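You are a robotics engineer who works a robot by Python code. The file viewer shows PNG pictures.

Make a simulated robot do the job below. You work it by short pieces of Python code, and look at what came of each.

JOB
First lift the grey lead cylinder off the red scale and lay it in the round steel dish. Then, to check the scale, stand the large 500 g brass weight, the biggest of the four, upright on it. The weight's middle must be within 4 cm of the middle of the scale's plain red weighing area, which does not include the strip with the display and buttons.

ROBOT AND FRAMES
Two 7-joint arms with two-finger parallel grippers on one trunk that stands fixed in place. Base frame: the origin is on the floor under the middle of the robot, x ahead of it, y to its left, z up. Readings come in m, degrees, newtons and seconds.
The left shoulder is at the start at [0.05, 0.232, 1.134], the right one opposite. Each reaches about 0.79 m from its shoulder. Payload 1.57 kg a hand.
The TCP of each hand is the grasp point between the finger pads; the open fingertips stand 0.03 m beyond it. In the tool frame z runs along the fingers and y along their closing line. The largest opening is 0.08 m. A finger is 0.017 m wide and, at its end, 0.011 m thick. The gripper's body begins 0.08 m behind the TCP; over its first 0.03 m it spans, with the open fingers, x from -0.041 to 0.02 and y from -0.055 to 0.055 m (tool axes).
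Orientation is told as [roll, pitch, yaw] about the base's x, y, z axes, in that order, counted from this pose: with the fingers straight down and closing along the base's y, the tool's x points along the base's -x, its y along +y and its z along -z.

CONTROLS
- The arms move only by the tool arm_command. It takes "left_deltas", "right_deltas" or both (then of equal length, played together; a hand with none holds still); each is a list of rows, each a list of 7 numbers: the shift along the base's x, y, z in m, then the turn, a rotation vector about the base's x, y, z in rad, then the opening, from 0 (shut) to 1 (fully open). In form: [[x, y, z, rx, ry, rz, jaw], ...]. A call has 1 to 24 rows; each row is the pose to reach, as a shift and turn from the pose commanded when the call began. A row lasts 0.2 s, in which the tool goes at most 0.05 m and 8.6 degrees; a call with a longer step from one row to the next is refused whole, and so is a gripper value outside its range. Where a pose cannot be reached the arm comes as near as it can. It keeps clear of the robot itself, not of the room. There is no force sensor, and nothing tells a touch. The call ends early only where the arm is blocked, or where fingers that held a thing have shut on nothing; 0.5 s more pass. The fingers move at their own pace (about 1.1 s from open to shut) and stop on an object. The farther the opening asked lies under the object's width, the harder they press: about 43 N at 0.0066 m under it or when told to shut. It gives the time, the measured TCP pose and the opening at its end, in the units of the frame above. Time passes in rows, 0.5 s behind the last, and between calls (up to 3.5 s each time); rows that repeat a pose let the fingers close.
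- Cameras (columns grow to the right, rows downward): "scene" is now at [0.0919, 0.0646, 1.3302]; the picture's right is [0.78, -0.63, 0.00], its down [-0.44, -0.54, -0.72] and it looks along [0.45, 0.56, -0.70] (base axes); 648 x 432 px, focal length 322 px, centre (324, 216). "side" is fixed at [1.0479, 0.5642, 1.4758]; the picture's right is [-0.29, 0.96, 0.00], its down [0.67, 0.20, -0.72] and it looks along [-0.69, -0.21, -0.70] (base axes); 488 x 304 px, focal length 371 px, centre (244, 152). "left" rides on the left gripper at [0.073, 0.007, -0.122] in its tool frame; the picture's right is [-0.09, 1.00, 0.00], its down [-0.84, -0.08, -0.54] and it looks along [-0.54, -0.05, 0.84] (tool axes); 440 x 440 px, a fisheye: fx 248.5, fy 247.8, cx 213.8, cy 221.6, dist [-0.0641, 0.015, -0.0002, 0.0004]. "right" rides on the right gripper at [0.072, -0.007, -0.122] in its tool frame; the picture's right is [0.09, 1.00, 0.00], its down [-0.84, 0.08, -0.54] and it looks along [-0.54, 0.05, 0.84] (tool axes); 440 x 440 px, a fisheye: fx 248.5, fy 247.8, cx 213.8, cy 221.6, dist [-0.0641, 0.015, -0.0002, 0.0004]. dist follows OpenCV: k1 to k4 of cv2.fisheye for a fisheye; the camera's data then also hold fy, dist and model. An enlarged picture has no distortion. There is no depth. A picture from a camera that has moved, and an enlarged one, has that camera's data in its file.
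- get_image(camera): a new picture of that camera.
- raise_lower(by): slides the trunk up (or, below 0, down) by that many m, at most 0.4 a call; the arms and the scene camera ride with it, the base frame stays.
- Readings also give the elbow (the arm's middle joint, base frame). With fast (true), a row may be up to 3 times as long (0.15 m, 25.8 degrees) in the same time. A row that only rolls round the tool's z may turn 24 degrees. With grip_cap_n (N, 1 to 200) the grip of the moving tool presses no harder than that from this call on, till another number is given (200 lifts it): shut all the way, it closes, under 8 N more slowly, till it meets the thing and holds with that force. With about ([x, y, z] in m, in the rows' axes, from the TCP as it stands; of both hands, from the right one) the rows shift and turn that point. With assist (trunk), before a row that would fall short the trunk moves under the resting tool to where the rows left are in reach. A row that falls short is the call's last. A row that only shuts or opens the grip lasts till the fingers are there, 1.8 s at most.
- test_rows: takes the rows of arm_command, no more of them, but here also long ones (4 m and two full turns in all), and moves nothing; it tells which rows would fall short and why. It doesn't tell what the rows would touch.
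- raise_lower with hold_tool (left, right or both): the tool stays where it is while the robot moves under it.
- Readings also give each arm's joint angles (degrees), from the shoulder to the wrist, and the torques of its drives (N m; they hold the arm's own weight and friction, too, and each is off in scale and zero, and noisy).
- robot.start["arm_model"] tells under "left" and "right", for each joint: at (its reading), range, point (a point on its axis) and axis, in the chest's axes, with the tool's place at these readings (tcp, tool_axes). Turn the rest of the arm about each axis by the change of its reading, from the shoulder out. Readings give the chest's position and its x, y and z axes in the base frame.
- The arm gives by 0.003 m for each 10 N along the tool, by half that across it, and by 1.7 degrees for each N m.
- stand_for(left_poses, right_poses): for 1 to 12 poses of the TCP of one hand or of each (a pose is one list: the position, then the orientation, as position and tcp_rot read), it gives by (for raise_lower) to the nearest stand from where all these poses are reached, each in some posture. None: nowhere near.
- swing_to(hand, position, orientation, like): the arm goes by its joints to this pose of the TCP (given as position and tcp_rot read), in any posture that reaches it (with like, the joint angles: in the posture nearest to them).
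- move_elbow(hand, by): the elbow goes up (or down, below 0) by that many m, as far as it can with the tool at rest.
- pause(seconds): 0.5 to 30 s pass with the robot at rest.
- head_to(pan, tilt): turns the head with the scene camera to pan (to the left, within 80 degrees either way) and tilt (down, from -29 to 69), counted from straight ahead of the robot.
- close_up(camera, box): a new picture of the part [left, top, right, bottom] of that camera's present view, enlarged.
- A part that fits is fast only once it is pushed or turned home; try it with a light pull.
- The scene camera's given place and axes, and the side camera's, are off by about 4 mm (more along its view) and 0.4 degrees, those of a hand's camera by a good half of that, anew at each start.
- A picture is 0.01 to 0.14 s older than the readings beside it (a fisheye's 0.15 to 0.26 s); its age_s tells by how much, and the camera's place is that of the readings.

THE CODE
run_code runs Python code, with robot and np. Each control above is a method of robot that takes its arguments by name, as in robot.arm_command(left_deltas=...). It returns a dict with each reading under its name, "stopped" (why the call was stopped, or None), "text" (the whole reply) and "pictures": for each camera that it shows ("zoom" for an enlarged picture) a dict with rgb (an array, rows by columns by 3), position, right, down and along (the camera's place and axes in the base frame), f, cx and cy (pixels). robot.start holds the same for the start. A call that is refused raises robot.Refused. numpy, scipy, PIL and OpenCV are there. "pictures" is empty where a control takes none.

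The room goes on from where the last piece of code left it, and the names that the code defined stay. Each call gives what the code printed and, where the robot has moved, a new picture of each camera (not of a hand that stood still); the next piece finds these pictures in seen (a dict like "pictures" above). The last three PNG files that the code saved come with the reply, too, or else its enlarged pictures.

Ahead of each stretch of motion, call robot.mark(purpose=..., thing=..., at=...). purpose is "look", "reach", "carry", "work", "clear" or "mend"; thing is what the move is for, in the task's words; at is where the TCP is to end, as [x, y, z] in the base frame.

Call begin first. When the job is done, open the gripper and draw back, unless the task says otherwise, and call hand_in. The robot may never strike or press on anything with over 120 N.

Request:
begin()

```text
The code runs in /workdir/runs/start0.
time_s: 0.0
left_position: [0.2808, 0.4218, 1.0464]
left_tcp_rot: [0.0, 0.0, 0.0]
left_finger_gap: 0.0804
left_joint angles: [39.9, 106.3, -22.4, 120.4, 110.4, -99.2, 23.6]
left_joint torques: [3.37, 6.8, 4.55, -1.88, -0.05, -0.06, 0.0]
left_elbow: [0.0154, 0.5172, 1.2028]
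right_position: [0.4043, 0.0699, 1.0206]
right_tcp_rot: [0.0, -0.1, 0.0]
right_finger_gap: 0.0801
right_joint angles: [94.6, -2.3, -76.3, 78.1, -88.3, 104.1, -98.8]
right_joint torques: [12.86, -1.11, 5.39, -1.28, -0.02, -0.2, 0.05]
right_elbow: [0.342, -0.1969, 1.1601]
trunk travel left (down, up): [-0.302, 0.141]
chest position: [0.0004, 0.0007, 1.1337]
chest axes: [[1.0, 0.0004, 0.0], [-0.0004, 1.0, 0.0], [0.0, 0.0, 1.0]]
head pan, tilt: [51.2, 44.2]
at 0 s; pictures: scene, right, left, side
```

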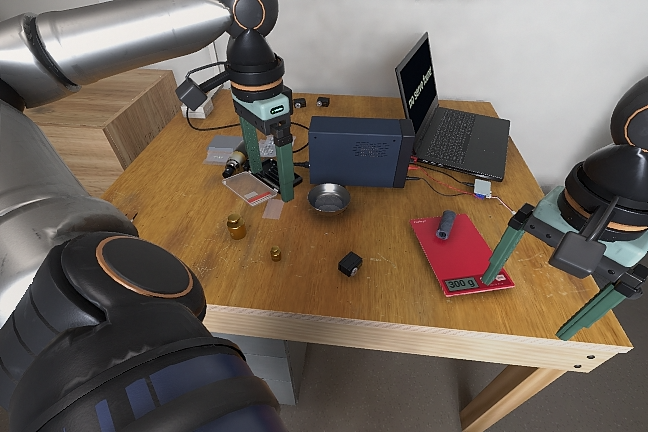

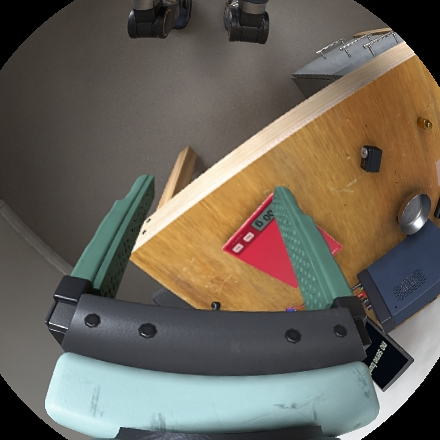

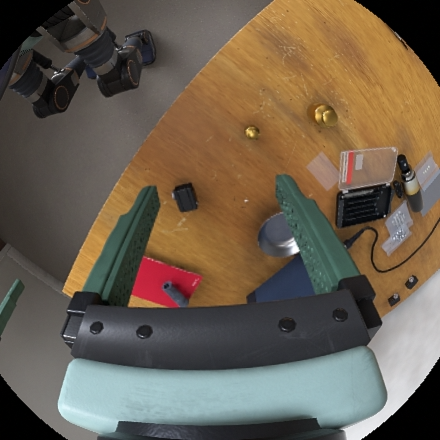

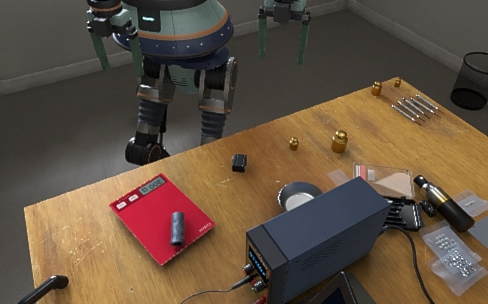

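```python
import numpy as np, cv2, json
from PIL import Image
print(robot.start.keys())
for k,v in robot.start['pictures'].items():
    print(k, {a:b for a,b in v.items() if a!='rgb'})
print(robot.start['arm_model'])
Z={}
def zoom(name,cam,box):
    r=robot.close_up(camera=cam,box=box)
    p=r['pictures']['zoom']; Z[name]=p
    Image.fromarray(np.array(p['rgb'],dtype=np.uint8)).save(name+'.png')
    print(name,p['rgb'].shape,{a:b for a,b in p.items() if a!='rgb'})
    return p
zoom('sc_scale','scene',[390,195,540,305])
zoom('sd_scale','side',[95,160,235,275])
zoom('sd_w','side',[270,60,440,170])
```

```text
dict_keys(['stopped', 'text', 'time_s', 'left_position', 'left_tcp_rot', 'left_finger_gap', 'left_joint angles', 'left_joint torques', 'left_elbow', 'right_position', 'right_tcp_rot', 'right_finger_gap', 'right_joint angles', 'right_joint torques', 'right_elbow', 'trunk travel left (down, up)', 'chest position', 'chest axes', 'head pan, tilt', 'pictures', 'arm_model'])
scene {'position': array([0.0919, 0.0646, 1.3302]), 'right': array([ 0.7793, -0.6267,  0.    ]), 'down': array([-0.4366, -0.543 , -0.7173]), 'along': array([ 0.4495,  0.559 , -0.6967]), 'f': 322.3, 'cx': 324.0, 'cy': 216.0, 'age_s': 0.11}
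right {'position': array([0.3312, 0.0611, 1.1419]), 'right': array([-0.0919,  0.9958, -0.    ]), 'down': array([0.8359, 0.0772, 0.5434]), 'along': array([ 0.5411,  0.0499, -0.8395]), 'f': 248.5, 'cx': 213.8, 'cy': 221.6, 'fy': 247.8, 'dist': array([-0.0641,  0.015 , -0.0002,  0.0004]), 'model': 'fisheye', 'age_s': 0.244}
left {'position': array([0.2061, 0.4278, 1.1665]), 'right': array([0.0891, 0.996 , 0.0014]), 'down': array([ 0.8363, -0.0756,  0.543 ]), 'along': array([ 0.541 , -0.0471, -0.8397]), 'f': 248.5, 'cx': 213.8, 'cy': 221.6, 'fy': 247.8, 'dist': array([-0.0641,  0.015 , -0.0002,  0.0004]), 'model': 'fisheye', 'age_s': 0.188}
side {'position': array([1.0479, 0.5642, 1.4758]), 'right': array([-0.2894,  0.9572,  0.    ]), 'down': array([ 0.6667,  0.2015, -0.7176]), 'along': array([-0.6869, -0.2077, -0.6965]), 'f': 370.6, 'cx': 244.0, 'cy': 152.0, 'age_s': 0.115}
{'left': {'at': [39.92, 106.27, -22.38, 120.4, 110.41, -99.24, 23.6], 'range': [[-66.0, 170.0], [-23.0, 147.0], [-147.0, 147.0], [2.0, 144.0], [-164.0, 164.0], [-115.0, 115.0], [-172.0, 172.0]], 'point': [[0.05, 0.1677, 0.0], [0.05, 0.2321, 0.0], [0.0341, 0.3169, 0.019], [0.0159, 0.5169, 0.0695], [0.1049, 0.4987, 0.0911], [0.2803, 0.4223, 0.1224], [0.2803, 0.4223, 0.0674]], 'axis': [[0.0, -1.0, 0.0], [0.7669, 0.0, 0.6417], [0.1798, -0.9599, -0.2149], [0.2777, 0.2591, -0.9251], [-0.9049, 0.3938, -0.1613], [-0.3991, -0.9169, 0.0005], [-0.0004, 0.0007, 1.0]], 'slides': [False, False, False, False, False, False, False], 'tcp': [0.2804, 0.4222, -0.0876], 'tool_axes': [[-1.0, -0.0013, -0.0004], [-0.0013, 1.0, -0.0007], [0.0004, -0.0007, -1.0]]}, 'right': {'at': [94.58, -2.32, -76.31, 78.1, -88.3, 104.12, -98.78], 'range': [[-66.0, 170.0], [-23.0, 147.0], [-147.0, 147.0], [2.0, 144.0], [-164.0, 164.0], [-115.0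, 115.0], [-172.0, 172.0]], 'point': [[0.05, -0.1677, 0.0], [0.05, -0.2321, 0.0], [0.138, -0.2285, 0.0071], [0.3422, -0.2008, 0.0282], [0.3754, -0.1166, 0.0511], [0.4042, 0.0691, 0.0984], [0.4043, 0.0691, 0.0434]], 'axis': [[0.0, -1.0, 0.0], [0.0799, 0.0, -0.9968], [0.996, 0.0404, 0.0799], [-0.0681, -0.2365, 0.9692], [0.1485, 0.9583, 0.2443], [-0.9881, 0.1535, -0.0014], [0.0014, 0.0001, -1.0]], 'slides': [False, False, False, False, False, False, False], 'tcp': [0.4045, 0.0692, -0.1116], 'tool_axes': [[-1.0, 0.0008, -0.0014], [0.0008, 1.0, 0.0002], [0.0014, 0.0001, -1.0]]}}
sc_scale (432, 648, 3) {'position': array([0.0919, 0.0646, 1.3302]), 'right': array([ 0.7793, -0.6267,  0.    ]), 'down': array([-0.4366, -0.543 , -0.7173]), 'along': array([ 0.4495,  0.559 , -0.6967]), 'f': 1265.7, 'cx': -229.7, 'cy': 82.5, 'age_s': 0.11}
sd_scale (304, 488, 3) {'position': array([1.0479, 0.5642, 1.4758]), 'right': array([-0.2894,  0.9572,  0.    ]), 'down': array([ 0.6667,  0.2015, -0.7176]), 'along': array([-0.6869, -0.2077, -0.6965]), 'f': 979.7, 'cx': 452.8, 'cy': -21.1, 'age_s': 0.115}
sd_w (304, 488, 3) {'position': array([1.0479, 0.5642, 1.4758]), 'right': array([-0.2894,  0.9572,  0.    ]), 'down': array([ 0.6667,  0.2015, -0.7176]), 'along': array([-0.6869, -0.2077, -0.6965]), 'f': 1024.2, 'cx': -62.8, 'cy': 254.3, 'age_s': 0.115}
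at 0 s; pictures: sc_scale.png, sd_scale.png, sd_w.png
```

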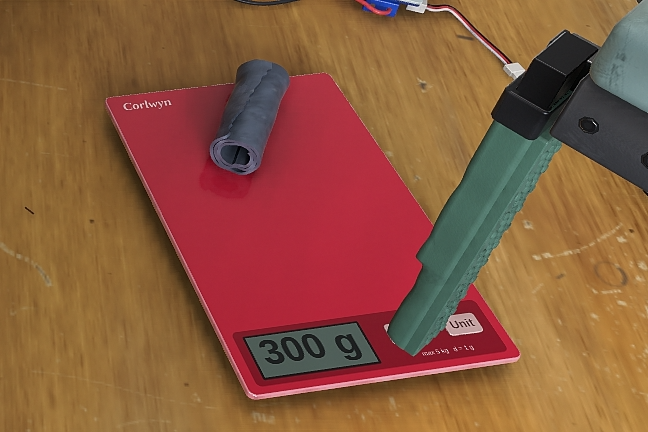

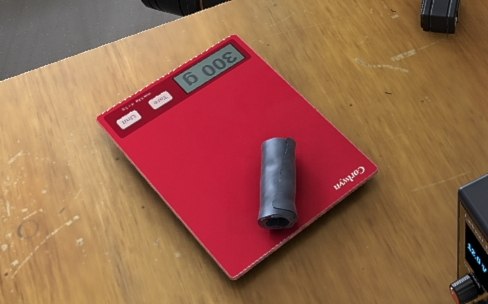

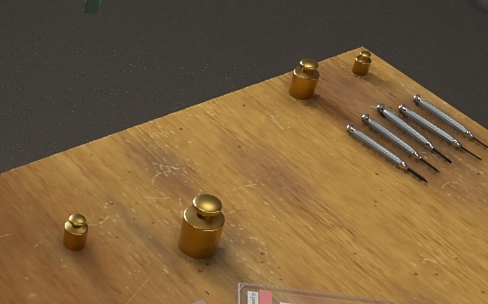

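```python
zoom('sc_w','scene',[200,200,308,272])
zoom('sc_dish','scene',[275,165,383,237])
zoom('sd_w2','side',[280,115,361,165])
```

```text
sc_w (432, 648, 3) {'position': array([0.0919, 0.0646, 1.3302]), 'right': array([ 0.7793, -0.6267,  0.    ]), 'down': array([-0.4366, -0.543 , -0.7173]), 'along': array([ 0.4495,  0.559 , -0.6967]), 'f': 1933.7, 'cx': 744.0, 'cy': 96.0, 'age_s': 0.11}
sc_dish (432, 648, 3) {'position': array([0.0919, 0.0646, 1.3302]), 'right': array([ 0.7793, -0.6267,  0.    ]), 'down': array([-0.4366, -0.543 , -0.7173]), 'along': array([ 0.4495,  0.559 , -0.6967]), 'f': 1933.7, 'cx': 294.0, 'cy': 306.0, 'age_s': 0.11}
sd_w2 (304, 488, 3) {'position': array([1.0479, 0.5642, 1.4758]), 'right': array([-0.2894,  0.9572,  0.    ]), 'down': array([ 0.6667,  0.2015, -0.7176]), 'along': array([-0.6869, -0.2077, -0.6965]), 'f': 2232.8, 'cx': -216.9, 'cy': 224.3, 'age_s': 0.115}
at 0 s; pictures: sc_w.png, sc_dish.png, sd_w2.png
```

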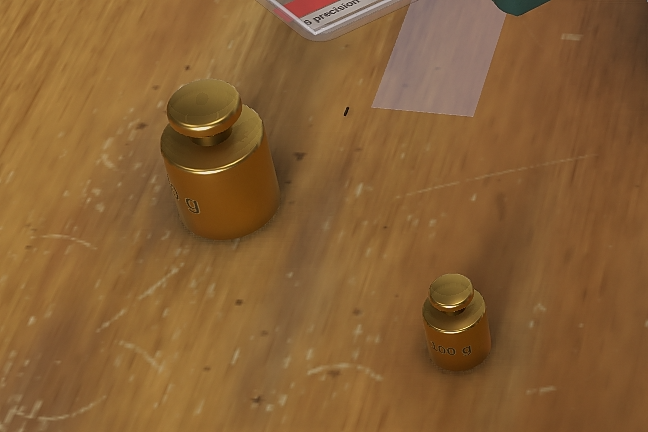

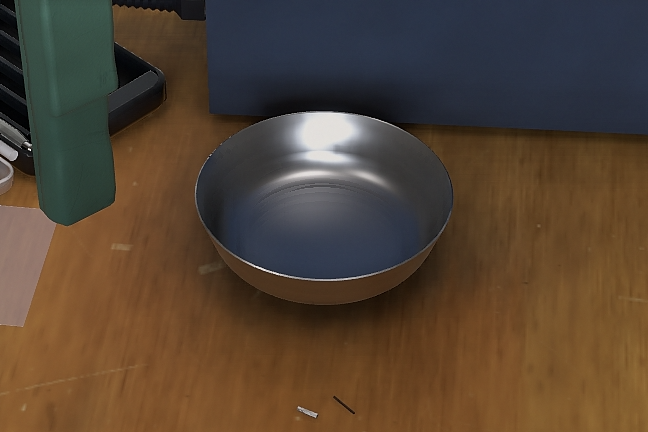

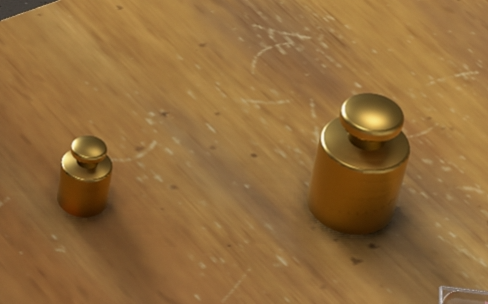

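```python
zoom('sd_dish','side',[240,160,400,260])
zoom('l_dish','left',[235,190,335,290])
zoom('l_w','left',[235,70,345,180])
```

```text
sd_dish (304, 488, 3) {'position': array([1.0479, 0.5642, 1.4758]), 'right': array([-0.2894,  0.9572,  0.    ]), 'down': array([ 0.6667,  0.2015, -0.7176]), 'along': array([-0.6869, -0.2077, -0.6965]), 'f': 1126.6, 'cx': 13.0, 'cy': -24.3, 'age_s': 0.115}
l_dish (440, 440, 3) {'position': array([0.2061, 0.4278, 1.1665]), 'right': array([0.0891, 0.996 , 0.0014]), 'down': array([ 0.8363, -0.0756,  0.543 ]), 'along': array([ 0.541 , -0.0471, -0.8397]), 'f': 928.7, 'cx': -80.0, 'cy': 138.7, 'age_s': 0.188}
l_w (440, 440, 3) {'position': array([0.2061, 0.4278, 1.1665]), 'right': array([0.0891, 0.996 , 0.0014]), 'down': array([ 0.8363, -0.0756,  0.543 ]), 'along': array([ 0.541 , -0.0471, -0.8397]), 'f': 652.8, 'cx': -46.3, 'cy': 550.8, 'age_s': 0.188}
at 0 s; pictures: sd_dish.png, l_dish.png, l_w.png
```

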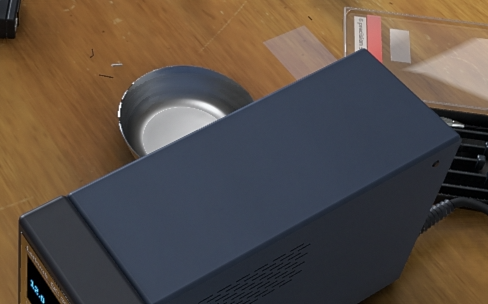

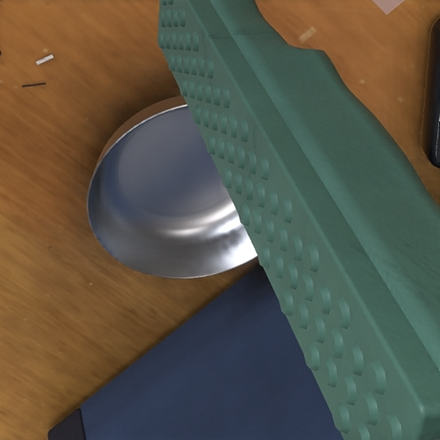

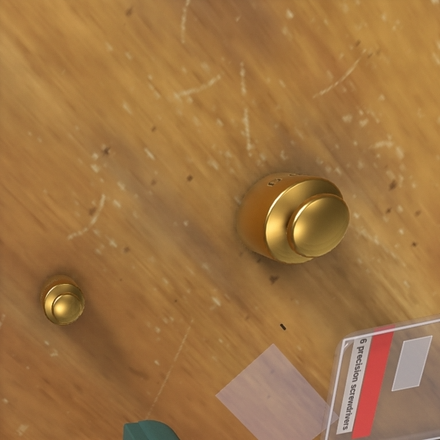

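```python
zoom('sd_cyl','side',[138,203,219,253])
zoom('sc_cyl','scene',[400,195,490,255])
zoom('l_cyl','left',[125,240,215,330])
```

```text
sd_cyl (304, 488, 3) {'position': array([1.0479, 0.5642, 1.4758]), 'right': array([-0.2894,  0.9572,  0.    ]), 'down': array([ 0.6667,  0.2015, -0.7176]), 'along': array([-0.6869, -0.2077, -0.6965]), 'f': 2232.8, 'cx': 638.6, 'cy': -305.9, 'age_s': 0.115}
sc_cyl (432, 648, 3) {'position': array([0.0919, 0.0646, 1.3302]), 'right': array([ 0.7793, -0.6267,  0.    ]), 'down': array([-0.4366, -0.543 , -0.7173]), 'along': array([ 0.4495,  0.559 , -0.6967]), 'f': 2320.5, 'cx': -547.2, 'cy': 151.2, 'age_s': 0.11}
l_cyl (440, 440, 3) {'position': array([0.2061, 0.4278, 1.1665]), 'right': array([0.0891, 0.996 , 0.0014]), 'down': array([ 0.8363, -0.0756,  0.543 ]), 'along': array([ 0.541 , -0.0471, -0.8397]), 'f': 1025.9, 'cx': 427.7, 'cy': -76.5, 'age_s': 0.188}
at 0 s; pictures: sd_cyl.png, sc_cyl.png, l_cyl.png
```

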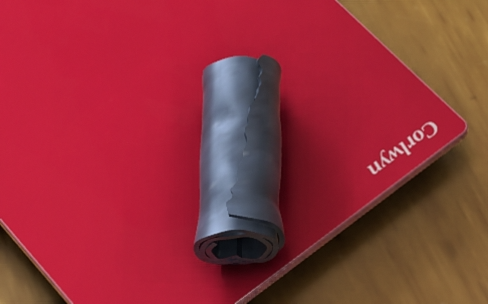

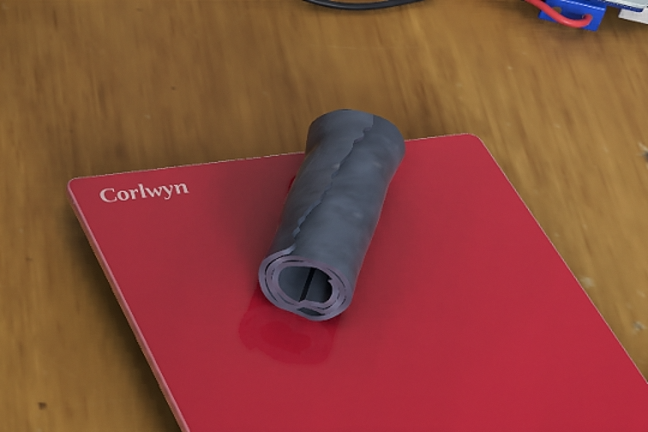

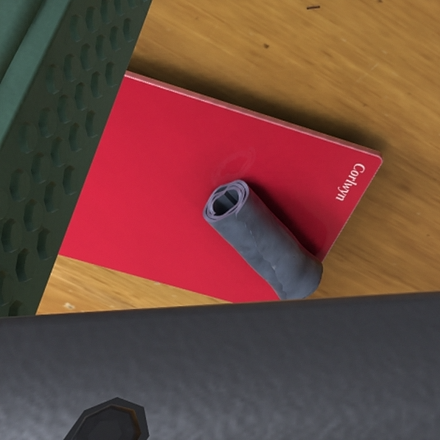

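```python
np.set_printoptions(precision=4,suppress=True)
S=robot.start['pictures']
def ray(p,u,v):
    if p.get('model')=='fisheye':
        K=np.array([[p['f'],0,p['cx']],[0,p['fy'],p['cy']],[0,0,1.]])
        x,y=cv2.fisheye.undistortPoints(np.array([[[u,v]]],float),K,np.array(p['dist']))[0,0]
    else:
        x,y=(u-p['cx'])/p['f'],(v-p['cy'])/p['f']
    d=p['along']+x*p['right']+y*p['down']
    return np.array(p['position']),d/np.linalg.norm(d)
def proj(p,X):
    X=np.atleast_2d(X)-p['position']
    c=np.stack([X@p['right'],X@p['down'],X@p['along']],1)
    if p.get('model')=='fisheye':
        r=np.hypot(c[:,0],c[:,1]); th=np.arctan2(r,c[:,2]); k=p['dist']
        td=th*(1+k[0]*th**2+k[1]*th**4+k[2]*th**6+k[3]*th**8)
        return np.stack([p['cx']+p['f']*td*c[:,0]/r,p['cy']+p['fy']*td*c[:,1]/r],1)
    return np.stack([p['cx']+p['f']*c[:,0]/c[:,2],p['cy']+p['f']*c[:,1]/c[:,2]],1)
def tri(*obs):
    A=np.zeros((3,3));b=np.zeros(3);R=[ray(*o) for o in obs]
    for o,d in R:
        M=np.eye(3)-np.outer(d,d);A+=M;b+=M@o
    X=np.linalg.solve(A,b)
    return X,np.array([np.linalg.norm(np.cross(X-o,d)) for o,d in R])
def onz(p,u,v,z):
    o,d=ray(p,u,v);return o+d*(z-o[2])/d[2]
print('corner logo',tri((Z['sc_scale'],105,97),(Z['sd_scale'],379,169),(Z['l_cyl'],384,158)))
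print('corner far right',tri((Z['sc_scale'],329,72),(Z['sd_scale'],232,280)))
print('corner disp',tri((Z['sc_scale'],250,396),(Z['sd_scale'],235,34)))
print('corner unit',tri((Z['sc_scale'],522,357),(Z['sd_scale'],96,118)))
print('big knob top',tri((Z['sc_w'],203,101),(Z['sd_w2'],372,111),(Z['l_w'],322,225)))
print('big shoulder',tri((Z['sc_w'],212,137),(Z['sd_w2'],365,145),(Z['l_w'],305,220)))
print('small knob top',tri((Z['sc_w'],451,289),(Z['sd_w2'],89,146),(Z['l_w'],66,309)))
print('cyl near top',tri((Z['sc_cyl'],308,252),(Z['sd_cyl'],241,56)))
print('cyl near centre',tri((Z['sc_cyl'],305,285),(Z['l_cyl'],226,201)))
print('cyl far top',tri((Z['sc_cyl'],357,110),(Z['sd_cyl'],240,230)))
```

```text
corner logo (array([0.6012, 0.367 , 0.7789]), array([0.0006, 0.0034, 0.003 ]))
corner far right (array([0.7301, 0.2917, 0.7785]), array([0.0025, 0.0025]))
corner disp (array([0.4943, 0.1801, 0.7796]), array([0.0026, 0.0026]))
corner unit (array([0.6225, 0.1069, 0.7792]), array([0.0029, 0.0029]))
big knob top (array([0.2596, 0.5984, 0.8225]), array([0.0008, 0.0003, 0.0007]))
big shoulder (array([0.2596, 0.5991, 0.8026]), array([0.0007, 0.0003, 0.0009]))
small knob top (array([0.2921, 0.4805, 0.7988]), array([0.0012, 0.0007, 0.0015]))
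cyl near top (array([0.6115, 0.2818, 0.8049]), array([0.003, 0.003]))
cyl near centre (array([0.6155, 0.2838, 0.7872]), array([0.0006, 0.0006]))
cyl far top (array([0.6791, 0.3116, 0.8039]), array([0.0031, 0.0031]))
at 0 s; pictures: none, as the robot has not moved
```

```python
zoom('r_dish','right',[375,175,439,255])
zoom('r_scale','right',[210,180,350,320])
zoom('sc_psu','scene',[280,100,445,210])
```

```text
r_dish (440, 440, 3) {'position': array([0.3312, 0.0611, 1.1419]), 'right': array([-0.0919,  0.9958, -0.    ]), 'down': array([0.8359, 0.0772, 0.5434]), 'along': array([ 0.5411,  0.0499, -0.8395]), 'f': 680.4, 'cx': -534.8, 'cy': 249.2, 'age_s': 0.244}
r_scale (440, 440, 3) {'position': array([0.3312, 0.0611, 1.1419]), 'right': array([-0.0919,  0.9958, -0.    ]), 'down': array([0.8359, 0.0772, 0.5434]), 'along': array([ 0.5411,  0.0499, -0.8395]), 'f': 634.8, 'cx': 10.2, 'cy': 125.8, 'age_s': 0.244}
sc_psu (432, 648, 3) {'position': array([0.0919, 0.0646, 1.3302]), 'right': array([ 0.7793, -0.6267,  0.    ]), 'down': array([-0.4366, -0.543 , -0.7173]), 'along': array([ 0.4495,  0.559 , -0.6967]), 'f': 1265.7, 'cx': 172.8, 'cy': 455.6, 'age_s': 0.11}
at 0 s; pictures: r_dish.png, r_scale.png, sc_psu.png
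```

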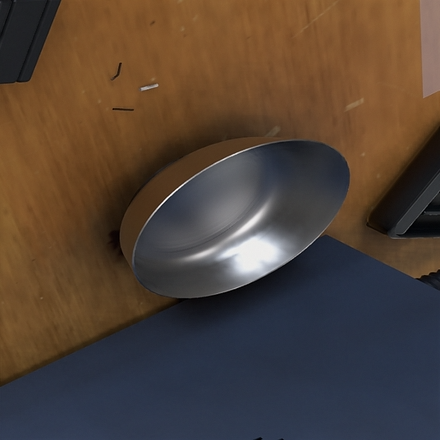

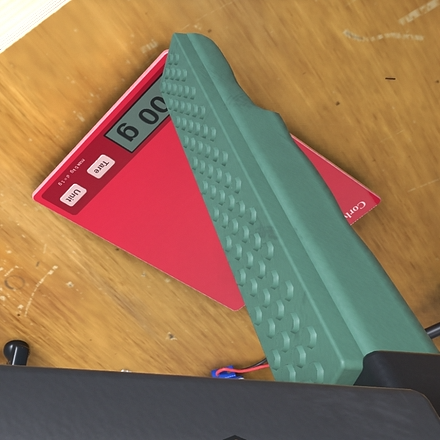

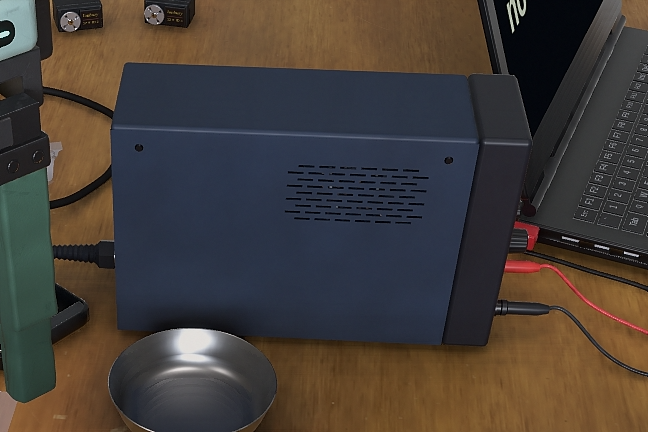

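```python
from scipy.optimize import least_squares
from scipy.spatial.transform import Rotation as Rot
def camof(n): return {'sc':'scene','sd':'side','l':'left','r':'right'}[n.split('_')[0]]
pts={
 'logo':[('sc_scale',105,97),('sd_scale',379,169),('l_cyl',384,158),('r_scale',381,200)],
 'farR':[('sc_scale',329,72),('sd_scale',232,280),('r_scale',237,311)],
 'disp':[('sc_scale',250,396),('sd_scale',235,34)],
 'unit':[('sc_scale',522,357),('sd_scale',96,118),('r_scale',32,197)],
 'knob':[('sc_w',203,101),('sd_w2',372,111),('l_w',322,225)],
 'shoulder':[('sc_w',212,137),('sd_w2',365,145),('l_w',305,220)],
 'sknob':[('sc_w',451,289),('sd_w2',89,146),('l_w',66,309)],
 'chipW':[('sc_dish',308,412),('sd_dish',117,65.5),('l_dish',45,60),('r_dish',149.5,88)],
 'chipB':[('sc_dish',344,405),('sd_dish',105.5,76.5),('l_dish',34,85),('r_dish',123.5,109)],
 'speck':[('sc_w',346.5,111.5),('l_w',283,327),('sd_dish',310,18)],
 'tape1':[('sc_w',372,107),('l_w',273.5,344),('sd_dish',302,26)],
 'tape2':[('sc_w',473,117),('l_w',216,396),('sd_dish',263,43),('r_dish',423,97)],
 'speck2':[('sc_scale',29.5,210.5),('l_cyl',313,7.5),('r_scale',391,78.5)],
 'psu_tl':[('sc_psu',111,127),('sd_dish',364,48)],
 'psu_bl':[('sc_psu',125,63),('sd_dish',462,137)],
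 'psu_seam':[('sc_psu',479,141),('sd_dish',68,194),('l_dish',80,408)],
}
cams=['scene','side','left','right']
sig={'scene':(0.004,0.4),'side':(0.004,0.4),'left':(0.0024,0.24),'right':(0.0024,0.24)}
def adj(p,c):
    q=dict(p);R=Rot.from_rotvec(c[3:]).as_matrix()
    q['position']=p['position']+c[:3]
    for k in('right','down','along'):q[k]=R@p[k]
    return q
names=list(pts)
X0=np.concatenate([tri(*[(Z[n],u,v) for n,u,v in pts[k]])[0] for k in names])
def res(x):
    C={c:x[6*i:6*i+6] for i,c in enumerate(cams)};X=x[24:].reshape(-1,3);r=[]
    for c in cams:
        r+=list(C[c][:3]/sig[c][0])+list(C[c][3:]/np.radians(sig[c][1]))
    for k,P in zip(names,X):
        for n,u,v in pts[k]:
            r+=list((proj(adj(Z[n],C[camof(n)]),P)[0]-[u,v])/Z[n]['f']/0.0012)
    return np.array(r)
sol=least_squares(res,np.concatenate([np.zeros(24),X0]),loss='soft_l1')
C={c:sol.x[6*i:6*i+6] for i,c in enumerate(cams)}
for c in cams: print(c,C[c][:3],np.degrees(C[c][3:]))
P3=dict(zip(names,sol.x[24:].reshape(-1,3)))
for k in names: print(k,P3[k],[np.round(proj(adj(Z[n],C[camof(n)]),P3[k])[0]-[u,v],1) for n,u,v in pts[k]])
A={n:adj(Z[n],C[camof(n)]) for n in Z}
# dish rim
rim={'sc_dish':[(195,195),(453,197),(325,111),(325,280),(222,144),(240,260),(410,259),(415,135)],
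     'r_dish':[(132,262),(350,178),(295,140),(185,298),(200,174),(300,254)],
     'l_dish':[(88,205),(185,278),(130,127),(120,260),(250,261)],
     'sd_dish':[(118,116),(182,66),(130,88),(240,85),(135,155)]}
def rr(x):
    r=[]
    for n,l in rim.items():
        for u,v in l:
            r.append(np.linalg.norm(onz(A[n],u,v,x[2])[:2]-x[:2])-x[3])
    return np.array(r)
s=least_squares(rr,[0.48,0.53,0.79,0.05]);print('dish',s.x,np.round(s.fun*1000,1));dish=s.x
```

```text
scene [ 0.0023 -0.0026  0.0015] [ 0.0162  0.0319 -0.0466]
side [ 0.0017  0.0014 -0.0039] [ 0.0859 -0.0599  0.0585]
left [-0.0003 -0.0009  0.0009] [ 0.0359 -0.1617 -0.4912]
right [-0.001   0.0013 -0.0003] [-0.0375 -0.0808  0.1526]
logo [0.6056 0.3652 0.7761] [array([0.6, 2. ]), array([-1.1,  0.3]), array([ 0.2, -0. ]), array([0.6, 0.1])]
farR [0.7345 0.2928 0.7762] [array([-1. , -0.3]), array([ 0.6, -0.2]), array([-0.7,  0.2])]
disp [0.4988 0.1805 0.7757] [array([0.3, 0.1]), array([ 0.4, -0. ])]
unit [0.6273 0.1067 0.7759] [array([ 0.5, -0.5]), array([-0.4,  0. ]), array([ 0.2, -0.3])]
knob [0.2629 0.6001 0.8191] [array([-1.5,  0.2]), array([ 0.4, -0. ]), array([-0.1,  0.2])]
shoulder [0.263  0.601  0.7991] [array([-1.3, -0.1]), array([ 1., -0.]), array([-0.2,  0.1])]
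sknob [0.2955 0.4809 0.7949] [array([ 0.5, -0.3]), array([-1.7,  0. ]), array([ 0.2, -0.1])]
chipW [0.4283 0.4682 0.7613] [array([0.2, 0.3]), array([-0.7, -0.4]), array([ 0.2, -0.7]), array([0. , 0.4])]
chipB [0.4422 0.4623 0.7605] [array([0.4, 1.1]), array([-0. , -0.2]), array([-0.1, -1. ]), array([0.2, 0.9])]
speck [0.3269 0.6167 0.7617] [array([ 1.1, -1.1]), array([ 0.1, -0.3]), array([-0.6,  0.2])]
tape1 [0.3369 0.6128 0.7611] [array([ 1.3, -1. ]), array([-0.2, -0.2]), array([ 1.4, -0.2])]
tape2 [0.3674 0.5818 0.7618] [array([ 1.5, -3.7]), array([0.5, 0.6]), array([-0.2, -0.5]), array([ -0.3, -98. ])]
speck2 [0.5132 0.3402 0.7609] [array([0.4, 0.2]), array([0.1, 0.2]), array([ 0.1, -0.1])]
psu_tl [0.5111 0.6418 0.9263] [array([-0., -0.]), array([-0.,  0.])]
psu_bl [0.5687 0.7038 0.9268] [array([-0.8, -0.6]), array([-0.5,  0.4])]
psu_seam [0.6098 0.4743 0.8278] [array([-83.3, 178. ]), array([2.9, 0.5]), array([-1.1,  4.5])]
dish [0.4947 0.5395 0.7938 0.0549] [-0.2 -0.2  0.2 -0.6 -0.3 -0.  -0.5  0.7  0.3 -0.1  0.2 -1.2 -0.5 -0.3
  0.2  0.2  1.2 -0.2  0.2  0.3  0.  -0.6  0.5  0.5]
at 0 s; pictures: none, as the robot has not moved
```

```python
pts['tape2']=pts['tape2'][:3]; pts['psu_seam']=pts['psu_seam'][:2]
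pts['psu_tr']=[('sc_psu',530,144),('sd_dish',20,217)]
names=list(pts)
X0=np.concatenate([tri(*[(Z[n],u,v) for n,u,v in pts[k]])[0] for k in names])
sol=least_squares(res,np.concatenate([np.zeros(24),X0]),loss='soft_l1')
C={c:sol.x[6*i:6*i+6] for i,c in enumerate(cams)}
for c in cams: print(c,C[c][:3],np.degrees(C[c][3:]))
P3=dict(zip(names,sol.x[24:].reshape(-1,3)))
for k in names: print(k,P3[k])
A={n:adj(Z[n],C[camof(n)]) for n in Z}
s=least_squares(rr,[0.48,0.53,0.79,0.05]);print('dish',s.x,np.round(s.fun*1000,1));dish=s.x
print('cyl near top',tri((A['sc_cyl'],308,252),(A['sd_cyl'],241,56)))
print('cyl near centre',tri((A['sc_cyl'],305,285),(A['l_cyl'],226,201)))
print('cyl far top',tri((A['sc_cyl'],357,110),(A['sd_cyl'],240,230)))
for z in (0.787,0.789):
    print(z,'near',onz(A['sc_cyl'],305,285,z),onz(A['l_cyl'],226,201,z),'far',onz(A['sd_cyl'],238,247,z))
    print(' sides',[onz(A['sd_cyl'],u,v,z) for u,v in [(202,74),(281,70),(200,160),(282,160),(194,248),(285,243)]])
print('psu bottom',onz(A['sc_psu'],118,329,0.765),onz(A['sc_psu'],487,346,0.765))
# other weights
for u,v,w in [(304,90,29),(361,70,17),(199,244,41),(75,242,23)]:
    X=onz(A['sd_w'],u,v,0.761);print(X, w/A['sd_w']['f']*((X-A['sd_w']['position'])@A['sd_w']['along']))
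# strip
print('strip',onz(A['sc_scale'],232,333,0.776),onz(A['sd_scale'],252,56,0.776),onz(A['sd_scale'],120,138,0.776))
```

```text
scene [ 0.0011 -0.0031  0.0012] [ 0.0161 -0.0674  0.0223]
side [ 0.0016  0.0004 -0.0031] [ 0.2515 -0.0843  0.1397]
left [ 0.0001 -0.0004  0.0006] [-0.0984 -0.0863 -0.1973]
right [-0.0012  0.0013 -0.0001] [ 0.0284 -0.0501  0.0938]
logo [0.6062 0.3664 0.7755]
farR [0.735  0.2933 0.7759]
disp [0.4993 0.1808 0.775 ]
unit [0.6279 0.107  0.7751]
knob [0.2619 0.5998 0.8189]
shoulder [0.262  0.6006 0.7988]
sknob [0.2951 0.4809 0.7947]
chipW [0.4281 0.4688 0.7614]
chipB [0.4421 0.4629 0.7605]
speck [0.3258 0.6167 0.7614]
tape1 [0.3359 0.6128 0.7608]
tape2 [0.3663 0.582  0.7603]
speck2 [0.5137 0.3412 0.7602]
psu_tl [0.5102 0.6419 0.9265]
psu_bl [0.5678 0.704  0.9271]
psu_seam [0.6774 0.4864 0.9266]
psu_tr [0.7001 0.4645 0.926 ]
dish [0.4943 0.5401 0.7938 0.0549] [-0.2 -0.   0.2 -0.2 -0.4  0.2 -0.2  0.8  0.5 -0.  -0.6 -0.1 -1.3  0.7
 -0.1 -0.9  1.6 -1.1 -0.7  0.8  0.  -0.3  0.3  1. ]
cyl near top (array([0.6168, 0.2829, 0.8019]), array([0.0008, 0.0008]))
cyl near centre (array([0.617 , 0.281 , 0.7883]), array([0., 0.]))
cyl far top (array([0.6845, 0.3129, 0.8015]), array([0.0008, 0.0008]))
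0.787 near [0.6183 0.2816 0.787 ] [0.6184 0.2805 0.787 ] far [0.6834 0.3089 0.787 ]
 sides [array([0.6195, 0.2654, 0.787 ]), array([0.6091, 0.2929, 0.787 ]), array([0.6544, 0.2808, 0.787 ]), array([0.6457, 0.3092, 0.787 ]), array([0.6883, 0.2943, 0.787 ]), array([0.6771, 0.324 , 0.787 ])]
0.789 near [0.6164 0.2808 0.789 ] [0.6162 0.2813 0.789 ] far [0.6845 0.3096 0.789 ]
 sides [array([0.6207, 0.2663, 0.789 ]), array([0.6104, 0.2937, 0.789 ]), array([0.6556, 0.2817, 0.789 ]), array([0.6469, 0.3099, 0.789 ]), array([0.6894, 0.2951, 0.789 ]), array([0.6782, 0.3247, 0.789 ])]
psu bottom [0.5103 0.643  0.765 ] [0.7021 0.4645 0.765 ]
[-0.0468  0.6907  0.761 ] 0.03461364823042201
[-0.1109  0.7555  0.761 ] 0.020797451700021976
[0.259  0.6019 0.761 ] 0.041279570392679085
[0.293  0.4819 0.761 ] 0.02318849901739531
strip [0.5228 0.2096 0.776 ] [0.521  0.2086 0.776 ] [0.6414 0.1396 0.776 ]
at 0 s; pictures: none, as the robot has not moved
```

```python
def circ(c,r,z,n=80):
    t=np.linspace(0,2*np.pi,n);return np.stack([c[0]+r*np.cos(t),c[1]+r*np.sin(t),np.full(n,z)],1)
def overlay(p,curves,fn=None):
    im=np.ascontiguousarray(np.array(p['rgb'],dtype=np.uint8)).copy()
    cols=[(0,255,0),(255,255,0),(0,255,255),(255,0,255),(255,255,255),(255,128,0)]
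    for i,c in enumerate(curves):
        cv2.polylines(im,[np.round(proj(p,c)*16).astype(np.int32)],False,cols[i%6],1,cv2.LINE_AA,4)
    if fn: Image.fromarray(im).save(fn)
    return im
overlay(A['sc_dish'],[circ(dish,dish[3],dish[2]),circ(dish,0.047,0.770),circ(dish,0.035,0.762)],'o1.png')
W=np.array([0.262,0.6004])
overlay(A['sc_w'],[circ(W,0.0205,0.7605),circ(W,0.0205,0.799),circ(W,0.014,0.817)],'o2.png')
R0=np.diag([-1.,1,-1])
def ori(r,p,y): return Rot.from_euler('xyz',[r,p,y],degrees=True)
def toolM(R): return R.as_matrix()@R0
cur={'p':np.array(robot.start['left_position']),'R':ori(*robot.start['left_tcp_rot']),'j':1.0}
def row(p,R,j): return [*(np.array(p)-cur['p']),*(R*cur['R'].inv()).as_rotvec(),float(j)]
cyl=np.array([0.650,0.295,0.7885])
for tilt in (15,20,25):
    Rg=ori(0,-tilt,23.3);zg=toolM(Rg)[:,2]
    g=cyl-0.021*zg
    Rd=ori(0,-tilt,45);zd=toolM(Rd)[:,2]
    d=np.array([dish[0],dish[1],0.776])-0.021*zd
    Rs=ori(0,-tilt,10)
    rows=[row(g-0.07*zg,Rg,.7),row(g,Rg,.7),row(g+[0,0,.07],Rg,.7),row(d+[0,0,.08],Rd,.7),row(d,Rd,.7),row(d+[0,0,.08],Rd,.7),
          row([.24,.58,.87],Rd,.7),row([.258,.596,.798],Rd,.7),row([.258,.596,.88],Rd,.7),row([.62,.252,.88],Rs,.7),row([.62,.252,.813],Rs,.7)]
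    print(tilt,robot.test_rows(left_deltas=rows)['text'])
```

```text
15 every row is in reach
20 every row is in reach
25 every row is in reach
at 0 s; pictures: scene, side, o1.png, o2.png
```

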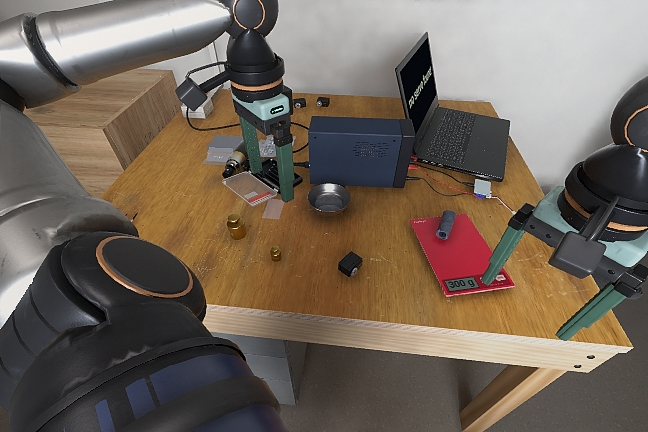

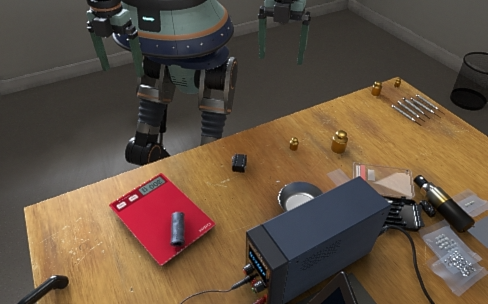

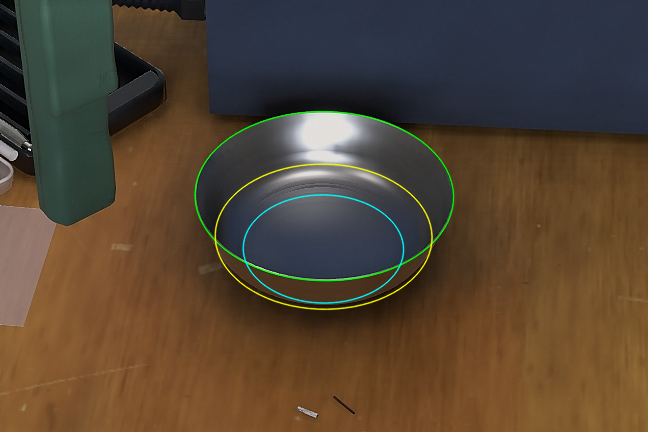

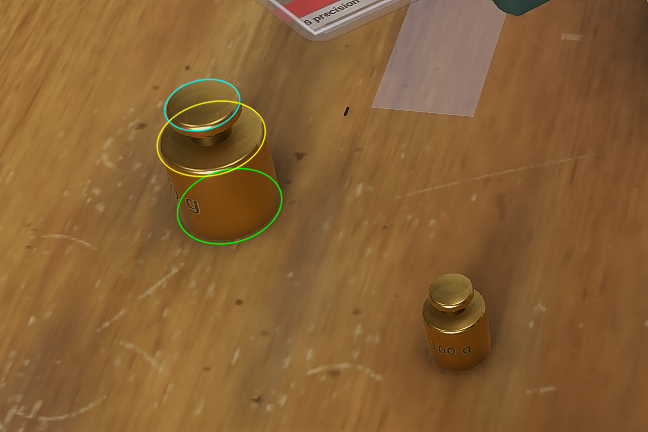

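```python
from scipy.spatial.transform import Slerp
from math import comb
def ease(t): return 0.5-0.5*np.cos(np.pi*t)
def path(ctrl,R1,j1,n,rspan=(0,1),jspan=(0,1)):
    P=np.array([cur['p']]+[np.array(c,float) for c in ctrl]);m=len(P)-1
    u=np.linspace(0,1,600)
    B=sum(comb(m,i)*((1-u)**(m-i)*u**i)[:,None]*P[i] for i in range(m+1))
    L=np.r_[0,np.cumsum(np.linalg.norm(np.diff(B,axis=0),axis=1))];L/=max(L[-1],1e-9)
    sl=Slerp([0,1],Rot.concatenate([cur['R'],R1]));out=[]
    for k in range(1,n+1):
        s=ease(k/n);p=np.array([np.interp(s,L,B[:,i]) for i in range(3)])
        fr=np.clip((s-rspan[0])/(rspan[1]-rspan[0]),0,1);fj=np.clip((s-jspan[0])/(jspan[1]-jspan[0]),0,1)
        out.append((p,sl(fr),cur['j']+(j1-cur['j'])*fj))
    return out
def show(r):
    for k in ('stopped','time_s','left_position','left_tcp_rot','left_finger_gap','left_joint angles','left_joint torques','left_elbow','chest position'): print(k,r.get(k))
def play(poses,**kw):
    rows=[[float(x) for x in row(*q)] for q in poses]
    r=robot.arm_command(left_deltas=rows,**kw)
    if r['stopped'] is None: cur.update(p=np.array(poses[-1][0]),R=poses[-1][1],j=poses[-1][2])
    else: cur.update(p=np.array(r['left_position']),R=ori(*r['left_tcp_rot']));print(r['text'])
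    print('commanded',poses[-1][0]);show(r);return r
TILT=18
Rg=ori(0,-TILT,23.3);zg=toolM(Rg)[:,2]
g=cyl-0.022*zg
pre=g-0.055*zg
print(g,pre)
robot.mark(purpose='reach',thing='grey lead cylinder',at=[float(x) for x in g])
ps=path([pre-0.10*zg,pre],Rg,0.7,16,rspan=(0,0.95),jspan=(0.2,0.8))
r=play(ps)
```

```text
[0.6438 0.2923 0.8094] [0.6281 0.2856 0.8617]
commanded [0.6281 0.2856 0.8617]
stopped None
time_s 3.2
left_position [0.5857, 0.2934, 0.9158]
left_tcp_rot [0.2, -16.1, 20.3]
left_finger_gap 0.0573
left_joint angles [-66.6, 146.6, 45.0, 75.4, 104.6, -56.9, 55.3]
left_joint torques [13.6, 1.29, 3.93, -2.51, -0.31, 0.17, 0.05]
left_elbow [0.2858, 0.3793, 1.224]
chest position [0.0004, 0.0008, 1.1341]
at 3 s; pictures: scene, left, side
```

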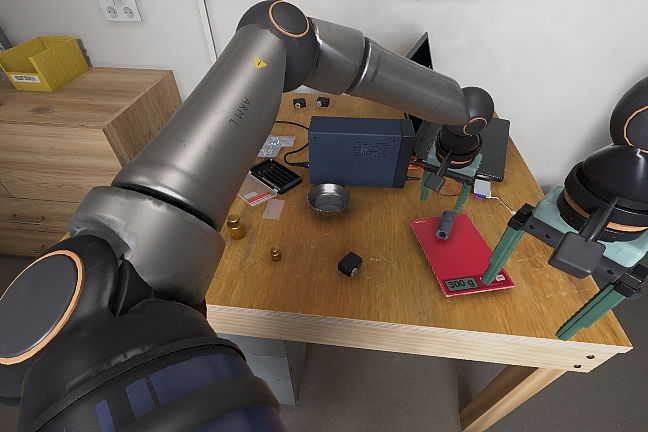

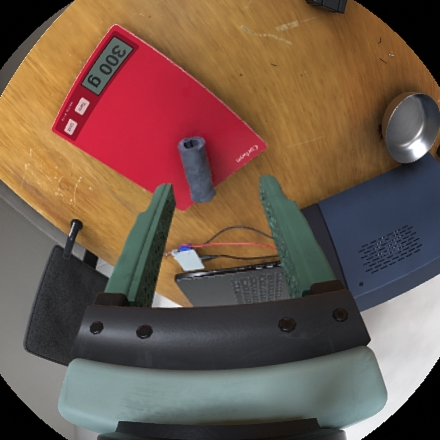

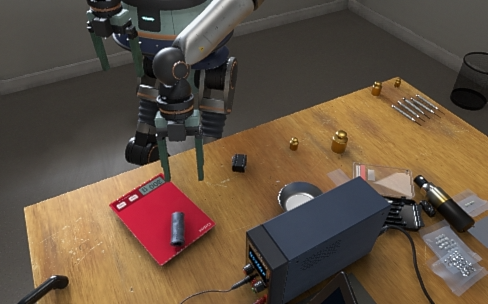

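```python
print(r['text'])
for i,q in enumerate(ps): print(i+1,q[0],q[1].as_euler('xyz',degrees=True))
cur.update(p=np.array(r['left_position']),R=ori(*r['left_tcp_rot']))
print(robot.test_rows(left_deltas=[row(pre,Rg,.7),row(g,Rg,.7)])['text'])
M=robot.start['arm_model']['left']
def fk(q):
    R=np.eye(3);t=np.zeros(3);pts_=[]
    for i in range(7):
        a=np.array(M['axis'][i]);p=np.array(M['point'][i]);pts_.append(R@p+t)
        Ri=Rot.from_rotvec(a/np.linalg.norm(a)*np.radians(q[i]-M['at'][i])).as_matrix()
        t=R@(p-Ri@p)+t;R=R@Ri
    return R@np.array(M['tcp'])+t,R@np.array(M['tool_axes']).T,np.array(pts_)
q=np.array(r['left_joint angles']);ch=np.array(r['chest position'])
print(fk(q)[0]+ch,fk(q)[2]+ch)
```

```text
time_s: 3.2
left_position: [0.5857, 0.2934, 0.9158]
left_tcp_rot: [0.2, -16.1, 20.3]
left_finger_gap: 0.0573
left_joint angles: [-66.6, 146.6, 45.0, 75.4, 104.6, -56.9, 55.3]
left_joint torques: [13.6, 1.29, 3.93, -2.51, -0.31, 0.17, 0.05]
left_elbow: [0.2858, 0.3793, 1.224]
left hand out of reach, approached as far as the arm can: row 12 (row 12: joint 1, 2 at its end (1 is at the shoulder); short by 0.01 m and 1.0 degrees)
right_position: [0.4043, 0.07, 1.0206]
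right_tcp_rot: [0.0, -0.1, 0.0]
right_finger_gap: 0.0801
right_joint angles: [94.5, -2.3, -76.3, 78.1, -88.3, 104.1, -98.8]
right_joint torques: [12.63, -1.01, 4.98, -1.87, -0.01, -0.15, 0.03]
right_elbow: [0.342, -0.1969, 1.1601]
left joints allow a turn about the tool's z of: [220.0, -110.0]
trunk travel left (down, up): [-0.302, 0.141]
chest position: [0.0004, 0.0008, 1.1341]
chest axes: [[1.0, 0.0, 0.0], [0.0, 1.0, -0.0001], [0.0, 0.0001, 1.0]]
head pan, tilt: [51.2, 44.2]
1 [0.2844 0.4201 1.0454] [ 0.0366 -0.1796  0.2336]
2 [0.2952 0.4151 1.0423] [ 0.1409 -0.7123  0.9249]
3 [0.3126 0.4071 1.0373] [ 0.2965 -1.5799  2.0456]
4 [0.336  0.3963 1.0302] [ 0.4791 -2.752   3.5512]
5 [0.3644 0.3834 1.0212] [ 0.6602 -4.1861  5.3833]
6 [0.3968 0.3688 1.0103] [ 0.8108 -5.8283  7.4729]
7 [0.4318 0.3534 0.9977] [ 0.9064 -7.6151  9.7433]
8 [0.4679 0.3378 0.9833] [ 0.9302 -9.4758 12.1126]
9 [0.5036 0.3229 0.9673] [  0.8756 -11.3358  14.4953]
10 [0.5374 0.3095 0.9498] [  0.7479 -13.1207  16.8039]
11 [0.5675 0.2985 0.9312] [  0.5636 -14.7601  18.9511]
12 [0.5925 0.2905 0.912 ] [  0.3483 -16.1905  20.8515]
13 [0.6108 0.2859 0.8931] [  0.1334 -17.3588  22.426 ]
14 [0.6218 0.2847 0.8767] [ -0.  -18.   23.3]
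15 [0.6269 0.2852 0.8656] [ -0.  -18.   23.3]
16 [0.6281 0.2856 0.8617] [ -0.  -18.   23.3]
left hand would fall short: row 1, 2 (row 1: joint 1, 2 at its end (1 is at the shoulder); short by 0.068 m and 4.0 degrees; another posture of the arm reaches the last pose; with assist the robot looks for a place from which the rows are in reach)
[0.5856 0.2942 0.9164] [[0.0504 0.1685 1.1341]
 [0.0504 0.2329 1.1341]
 [0.1181 0.2815 1.1634]
 [0.2888 0.3832 1.2218]
 [0.3743 0.3574 1.1948]
 [0.5314 0.2735 1.1182]
 [0.5456 0.279  1.0654]]
at 3 s; pictures: scene, side
```

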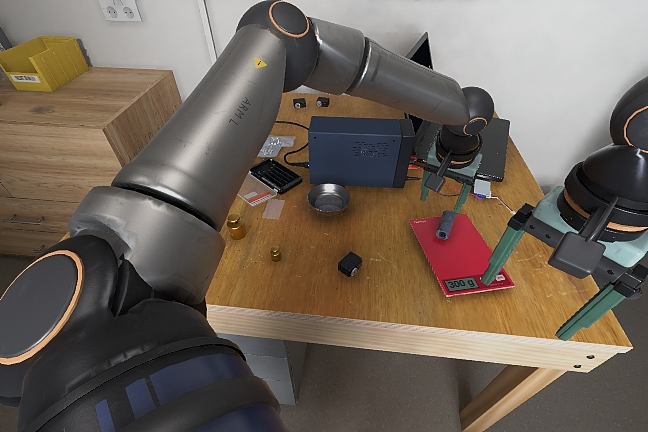

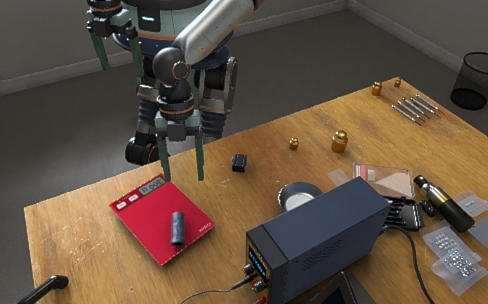

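```python
L1=seen['left']
lo=np.array(M['range'])[:,0];hi=np.array(M['range'])[:,1]
def ik(p,R,q0,chz=1.134,marg=1.0):
    T=toolM(R);c=np.array([0.0004,0.0008,chz])
    def f(q):
        t,Rm,_=fk(q)
        return np.r_[(t+c-p)*1000,Rot.from_matrix(Rm@T.T).as_rotvec()*400,(q-q0)*0.002]
    s=least_squares(f,np.clip(q0,lo+marg+1e-3,hi-marg-1e-3),bounds=(lo+marg,hi-marg))
    return s.x,np.linalg.norm(s.fun[:6])
for tilt in (18,25,30,35,40,45):
    Rt=ori(0,-tilt,23.3);gt=cyl-0.022*toolM(Rt)[:,2]
    print(tilt,[ (dz,round(ik(gt,Rt,q,1.134+dz)[1],1)) for dz in (0,-.05,-.1,-.15,-.2,-.25,-.3)])
q2,e=ik(pre,Rg,np.array([85,30,-95,55,100,-70,55.]));print(q2,e)
for s_ in np.linspace(0,1,11):
    t,Rm,pp=fk(q+(q2-q)*s_);print(round(s_,1),t+ch,Rm[:,2],pp[3]+ch)
print('table edge',[onz(S['scene'],u,v,0.76) for u,v in [(632,348),(210,305)]])
```

```text
18 [(0, np.float64(97.3)), (-0.05, np.float64(72.3)), (-0.1, np.float64(52.8)), (-0.15, np.float64(39.4)), (-0.2, np.float64(32.6)), (-0.25, np.float64(32.5)), (-0.3, np.float64(38.9))]
25 [(0, np.float64(89.9)), (-0.05, np.float64(62.9)), (-0.1, np.float64(41.3)), (-0.15, np.float64(25.9)), (-0.2, np.float64(17.3)), (-0.25, np.float64(15.8)), (-0.3, np.float64(21.2))]
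30 [(0, np.float64(86.9)), (-0.05, np.float64(58.5)), (-0.1, np.float64(35.3)), (-0.15, np.float64(18.2)), (-0.2, np.float64(8.0)), (-0.25, np.float64(5.1)), (-0.3, np.float64(9.4))]
35 [(0, np.float64(86.1)), (-0.05, np.float64(56.2)), (-0.1, np.float64(31.3)), (-0.15, np.float64(12.3)), (-0.2, np.float64(0.3)), (-0.25, np.float64(0.0)), (-0.3, np.float64(0.0))]
40 [(0, np.float64(87.4)), (-0.05, np.float64(56.1)), (-0.1, np.float64(29.4)), (-0.15, np.float64(8.5)), (-0.2, np.float64(0.0)), (-0.25, np.float64(0.0)), (-0.3, np.float64(0.0))]
45 [(0, np.float64(90.7)), (-0.05, np.float64(58.2)), (-0.1, np.float64(29.9)), (-0.15, np.float64(6.9)), (-0.2, np.float64(0.0)), (-0.25, np.float64(0.0)), (-0.3, np.float64(0.0))]
[  88.9896   31.2261 -104.435    59.087    81.9125  -65.823    55.3562] 2.7402587431588012e-05
0.0 [0.5856 0.2942 0.9164] [ 0.258   0.0984 -0.9611] [0.2888 0.3832 1.2218]
0.1 [0.569  0.4695 0.9896] [ 0.3144  0.2897 -0.904 ] [0.2289 0.4338 1.2561]
0.2 [0.4987 0.607  1.0207] [ 0.2842  0.385  -0.878 ] [0.163  0.4755 1.2589]
0.3 [0.4153 0.6898 0.9936] [ 0.2259  0.3737 -0.8997] [0.1068 0.5059 1.231 ]
0.4 [0.3576 0.712  0.9207] [ 0.1815  0.2723 -0.9449] [0.0733 0.5234 1.1809]
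0.5 [0.3462 0.6788 0.8331] [ 0.1595  0.1205 -0.9798] [0.0704 0.5271 1.1223]
0.6 [0.3792 0.605  0.7631] [ 0.1448 -0.0298 -0.989 ] [0.0982 0.5172 1.0708]
0.7 [0.4392 0.5109 0.7306] [ 0.1268 -0.1279 -0.9836] [0.1496 0.4945 1.0401]
0.8 [0.507  0.4169 0.7395] [ 0.1203 -0.1382 -0.9831] [0.2119 0.4608 1.0389]
0.9 [0.5711 0.3391 0.7847] [ 0.1624 -0.0492 -0.9855] [0.2706 0.4182 1.0687]
1.0 [0.6281 0.2856 0.8618] [ 0.2838  0.1222 -0.9511] [0.3121 0.3691 1.1245]
table edge [array([ 0.6765, -0.0864,  0.76  ]), array([0.1259, 0.4665, 0.76  ])]
at 3 s; pictures: none, as the robot has not moved
```

```python
def margin(p,R,chz,q0):
    best=None
    for m in (0.5,1,2,3,4,5,6,8,10,15,20):
        qq,e=ik(p,R,q0,chz,m)
        if e>0.3: break
        best=(m,np.round(qq).astype(int).tolist());q0=qq
    return best
SC=np.array([0.6255,0.2525])
for tilt in (38,42):
  for dz in (-0.2,-0.23,-0.26):
    Rt=ori(0,-tilt,23.3);zt=toolM(Rt)[:,2];gt=cyl-0.024*zt
    Rd=ori(0,-tilt,40);d=np.array([dish[0],dish[1],0.776])-0.024*toolM(Rd)[:,2]
    Rs=ori(0,-tilt,-10)
    print(tilt,dz)
    for nm,p_,R_ in [('now',cur['p'],cur['R']),('pre',gt-0.04*zt,Rt),('g',gt,Rt),('lift',gt+[0,0,.05],Rt),('dish',d,Rd),('w',np.r_[W,0.785]-0.012*toolM(Rd)[:,2],Rd),('sc',np.r_[SC,0.80]-0.012*toolM(Rs)[:,2],Rs)]:
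        print('   ',nm,margin(p_,R_,1.134+dz,q))
zoom('l1_cyl','left',[145,120,245,220])
zoom('l1_dish','left',[360,80,440,175])
```

```text
38 -0.2
    now (1, [-60, 146, 73, 62, 100, -90, 46])
    pre (4, [-60, 143, 58, 86, 78, -66, 75])
    g (1, [-63, 146, 53, 80, 78, -59, 74])
    lift (2, [-61, 145, 60, 78, 80, -66, 68])
    dish (20, [-46, 100, 45, 102, 63, -69, 66])
    w (15, [-51, 49, 80, 126, 60, -88, 29])
    sc (8, [-58, 138, 49, 88, 92, -41, 37])
38 -0.23
    now None
    pre (5, [-61, 142, 65, 85, 77, -71, 71])
    g (2, [-62, 145, 58, 79, 79, -64, 70])
    lift (2, [-61, 145, 64, 76, 81, -70, 65])
    dish (20, [-45, 101, 49, 101, 65, -74, 63])
    w (15, [-51, 52, 85, 125, 63, -92, 29])
    sc (8, [-56, 138, 51, 87, 96, -45, 34])
38 -0.26
    now None
    pre (5, [-61, 142, 70, 82, 78, -76, 68])
    g (2, [-61, 145, 61, 77, 81, -67, 67])
    lift (2, [-62, 145, 72, 73, 79, -76, 61])
    dish (20, [-41, 102, 50, 99, 68, -77, 60])
    w (20, [94, 127, -73, 123, 77, -77, 36])
    sc (8, [-54, 138, 53, 85, 99, -49, 31])
42 -0.2
    now (1, [-60, 146, 73, 62, 100, -90, 46])
    pre (5, [-60, 142, 57, 91, 71, -65, 81])
    g (2, [-63, 145, 53, 84, 71, -58, 80])
    lift (3, [-60, 144, 58, 82, 75, -64, 74])
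    dish (20, [-46, 98, 45, 105, 56, -69, 70])
    w (15, [-51, 46, 79, 128, 57, -84, 29])
    sc (8, [-57, 137, 48, 92, 85, -37, 44])
42 -0.23
    now None
    pre (6, [-60, 141, 63, 89, 72, -70, 77])
    g (3, [-62, 144, 57, 83, 73, -62, 76])
    lift (4, [-62, 143, 66, 80, 74, -70, 69])
    dish (20, [-46, 98, 50, 104, 59, -73, 66])
    w (15, [-51, 49, 84, 127, 61, -88, 29])
    sc (10, [-55, 137, 49, 91, 89, -40, 40])
42 -0.26
    now None
    pre (6, [-59, 141, 67, 87, 74, -73, 73])
    g (4, [-62, 143, 63, 82, 73, -67, 72])
    lift (3, [-59, 144, 68, 78, 77, -72, 66])
    dish (20, [-43, 99, 52, 103, 62, -76, 63])
    w (15, [-51, 53, 89, 126, 64, -93, 29])
    sc (10, [-52, 137, 52, 89, 93, -44, 36])
l1_cyl (440, 440, 3) {'position': array([0.4856, 0.264 , 1.013 ]), 'right': array([-0.2637,  0.9642,  0.0279]), 'down': array([0.6415, 0.1536, 0.7516]), 'along': array([ 0.7204,  0.2162, -0.659 ]), 'f': 980.9, 'cx': 304.0, 'cy': 446.2, 'age_s': 0.184}
l1_dish (440, 440, 3) {'position': array([0.4856, 0.264 , 1.013 ]), 'right': array([-0.2637,  0.9642,  0.0279]), 'down': array([0.6415, 0.1536, 0.7516]), 'along': array([ 0.7204,  0.2162, -0.659 ]), 'f': 229.0, 'cx': -51.3, 'cy': 490.9, 'age_s': 0.184}
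at 3 s; pictures: l1_cyl.png, l1_dish.png
```

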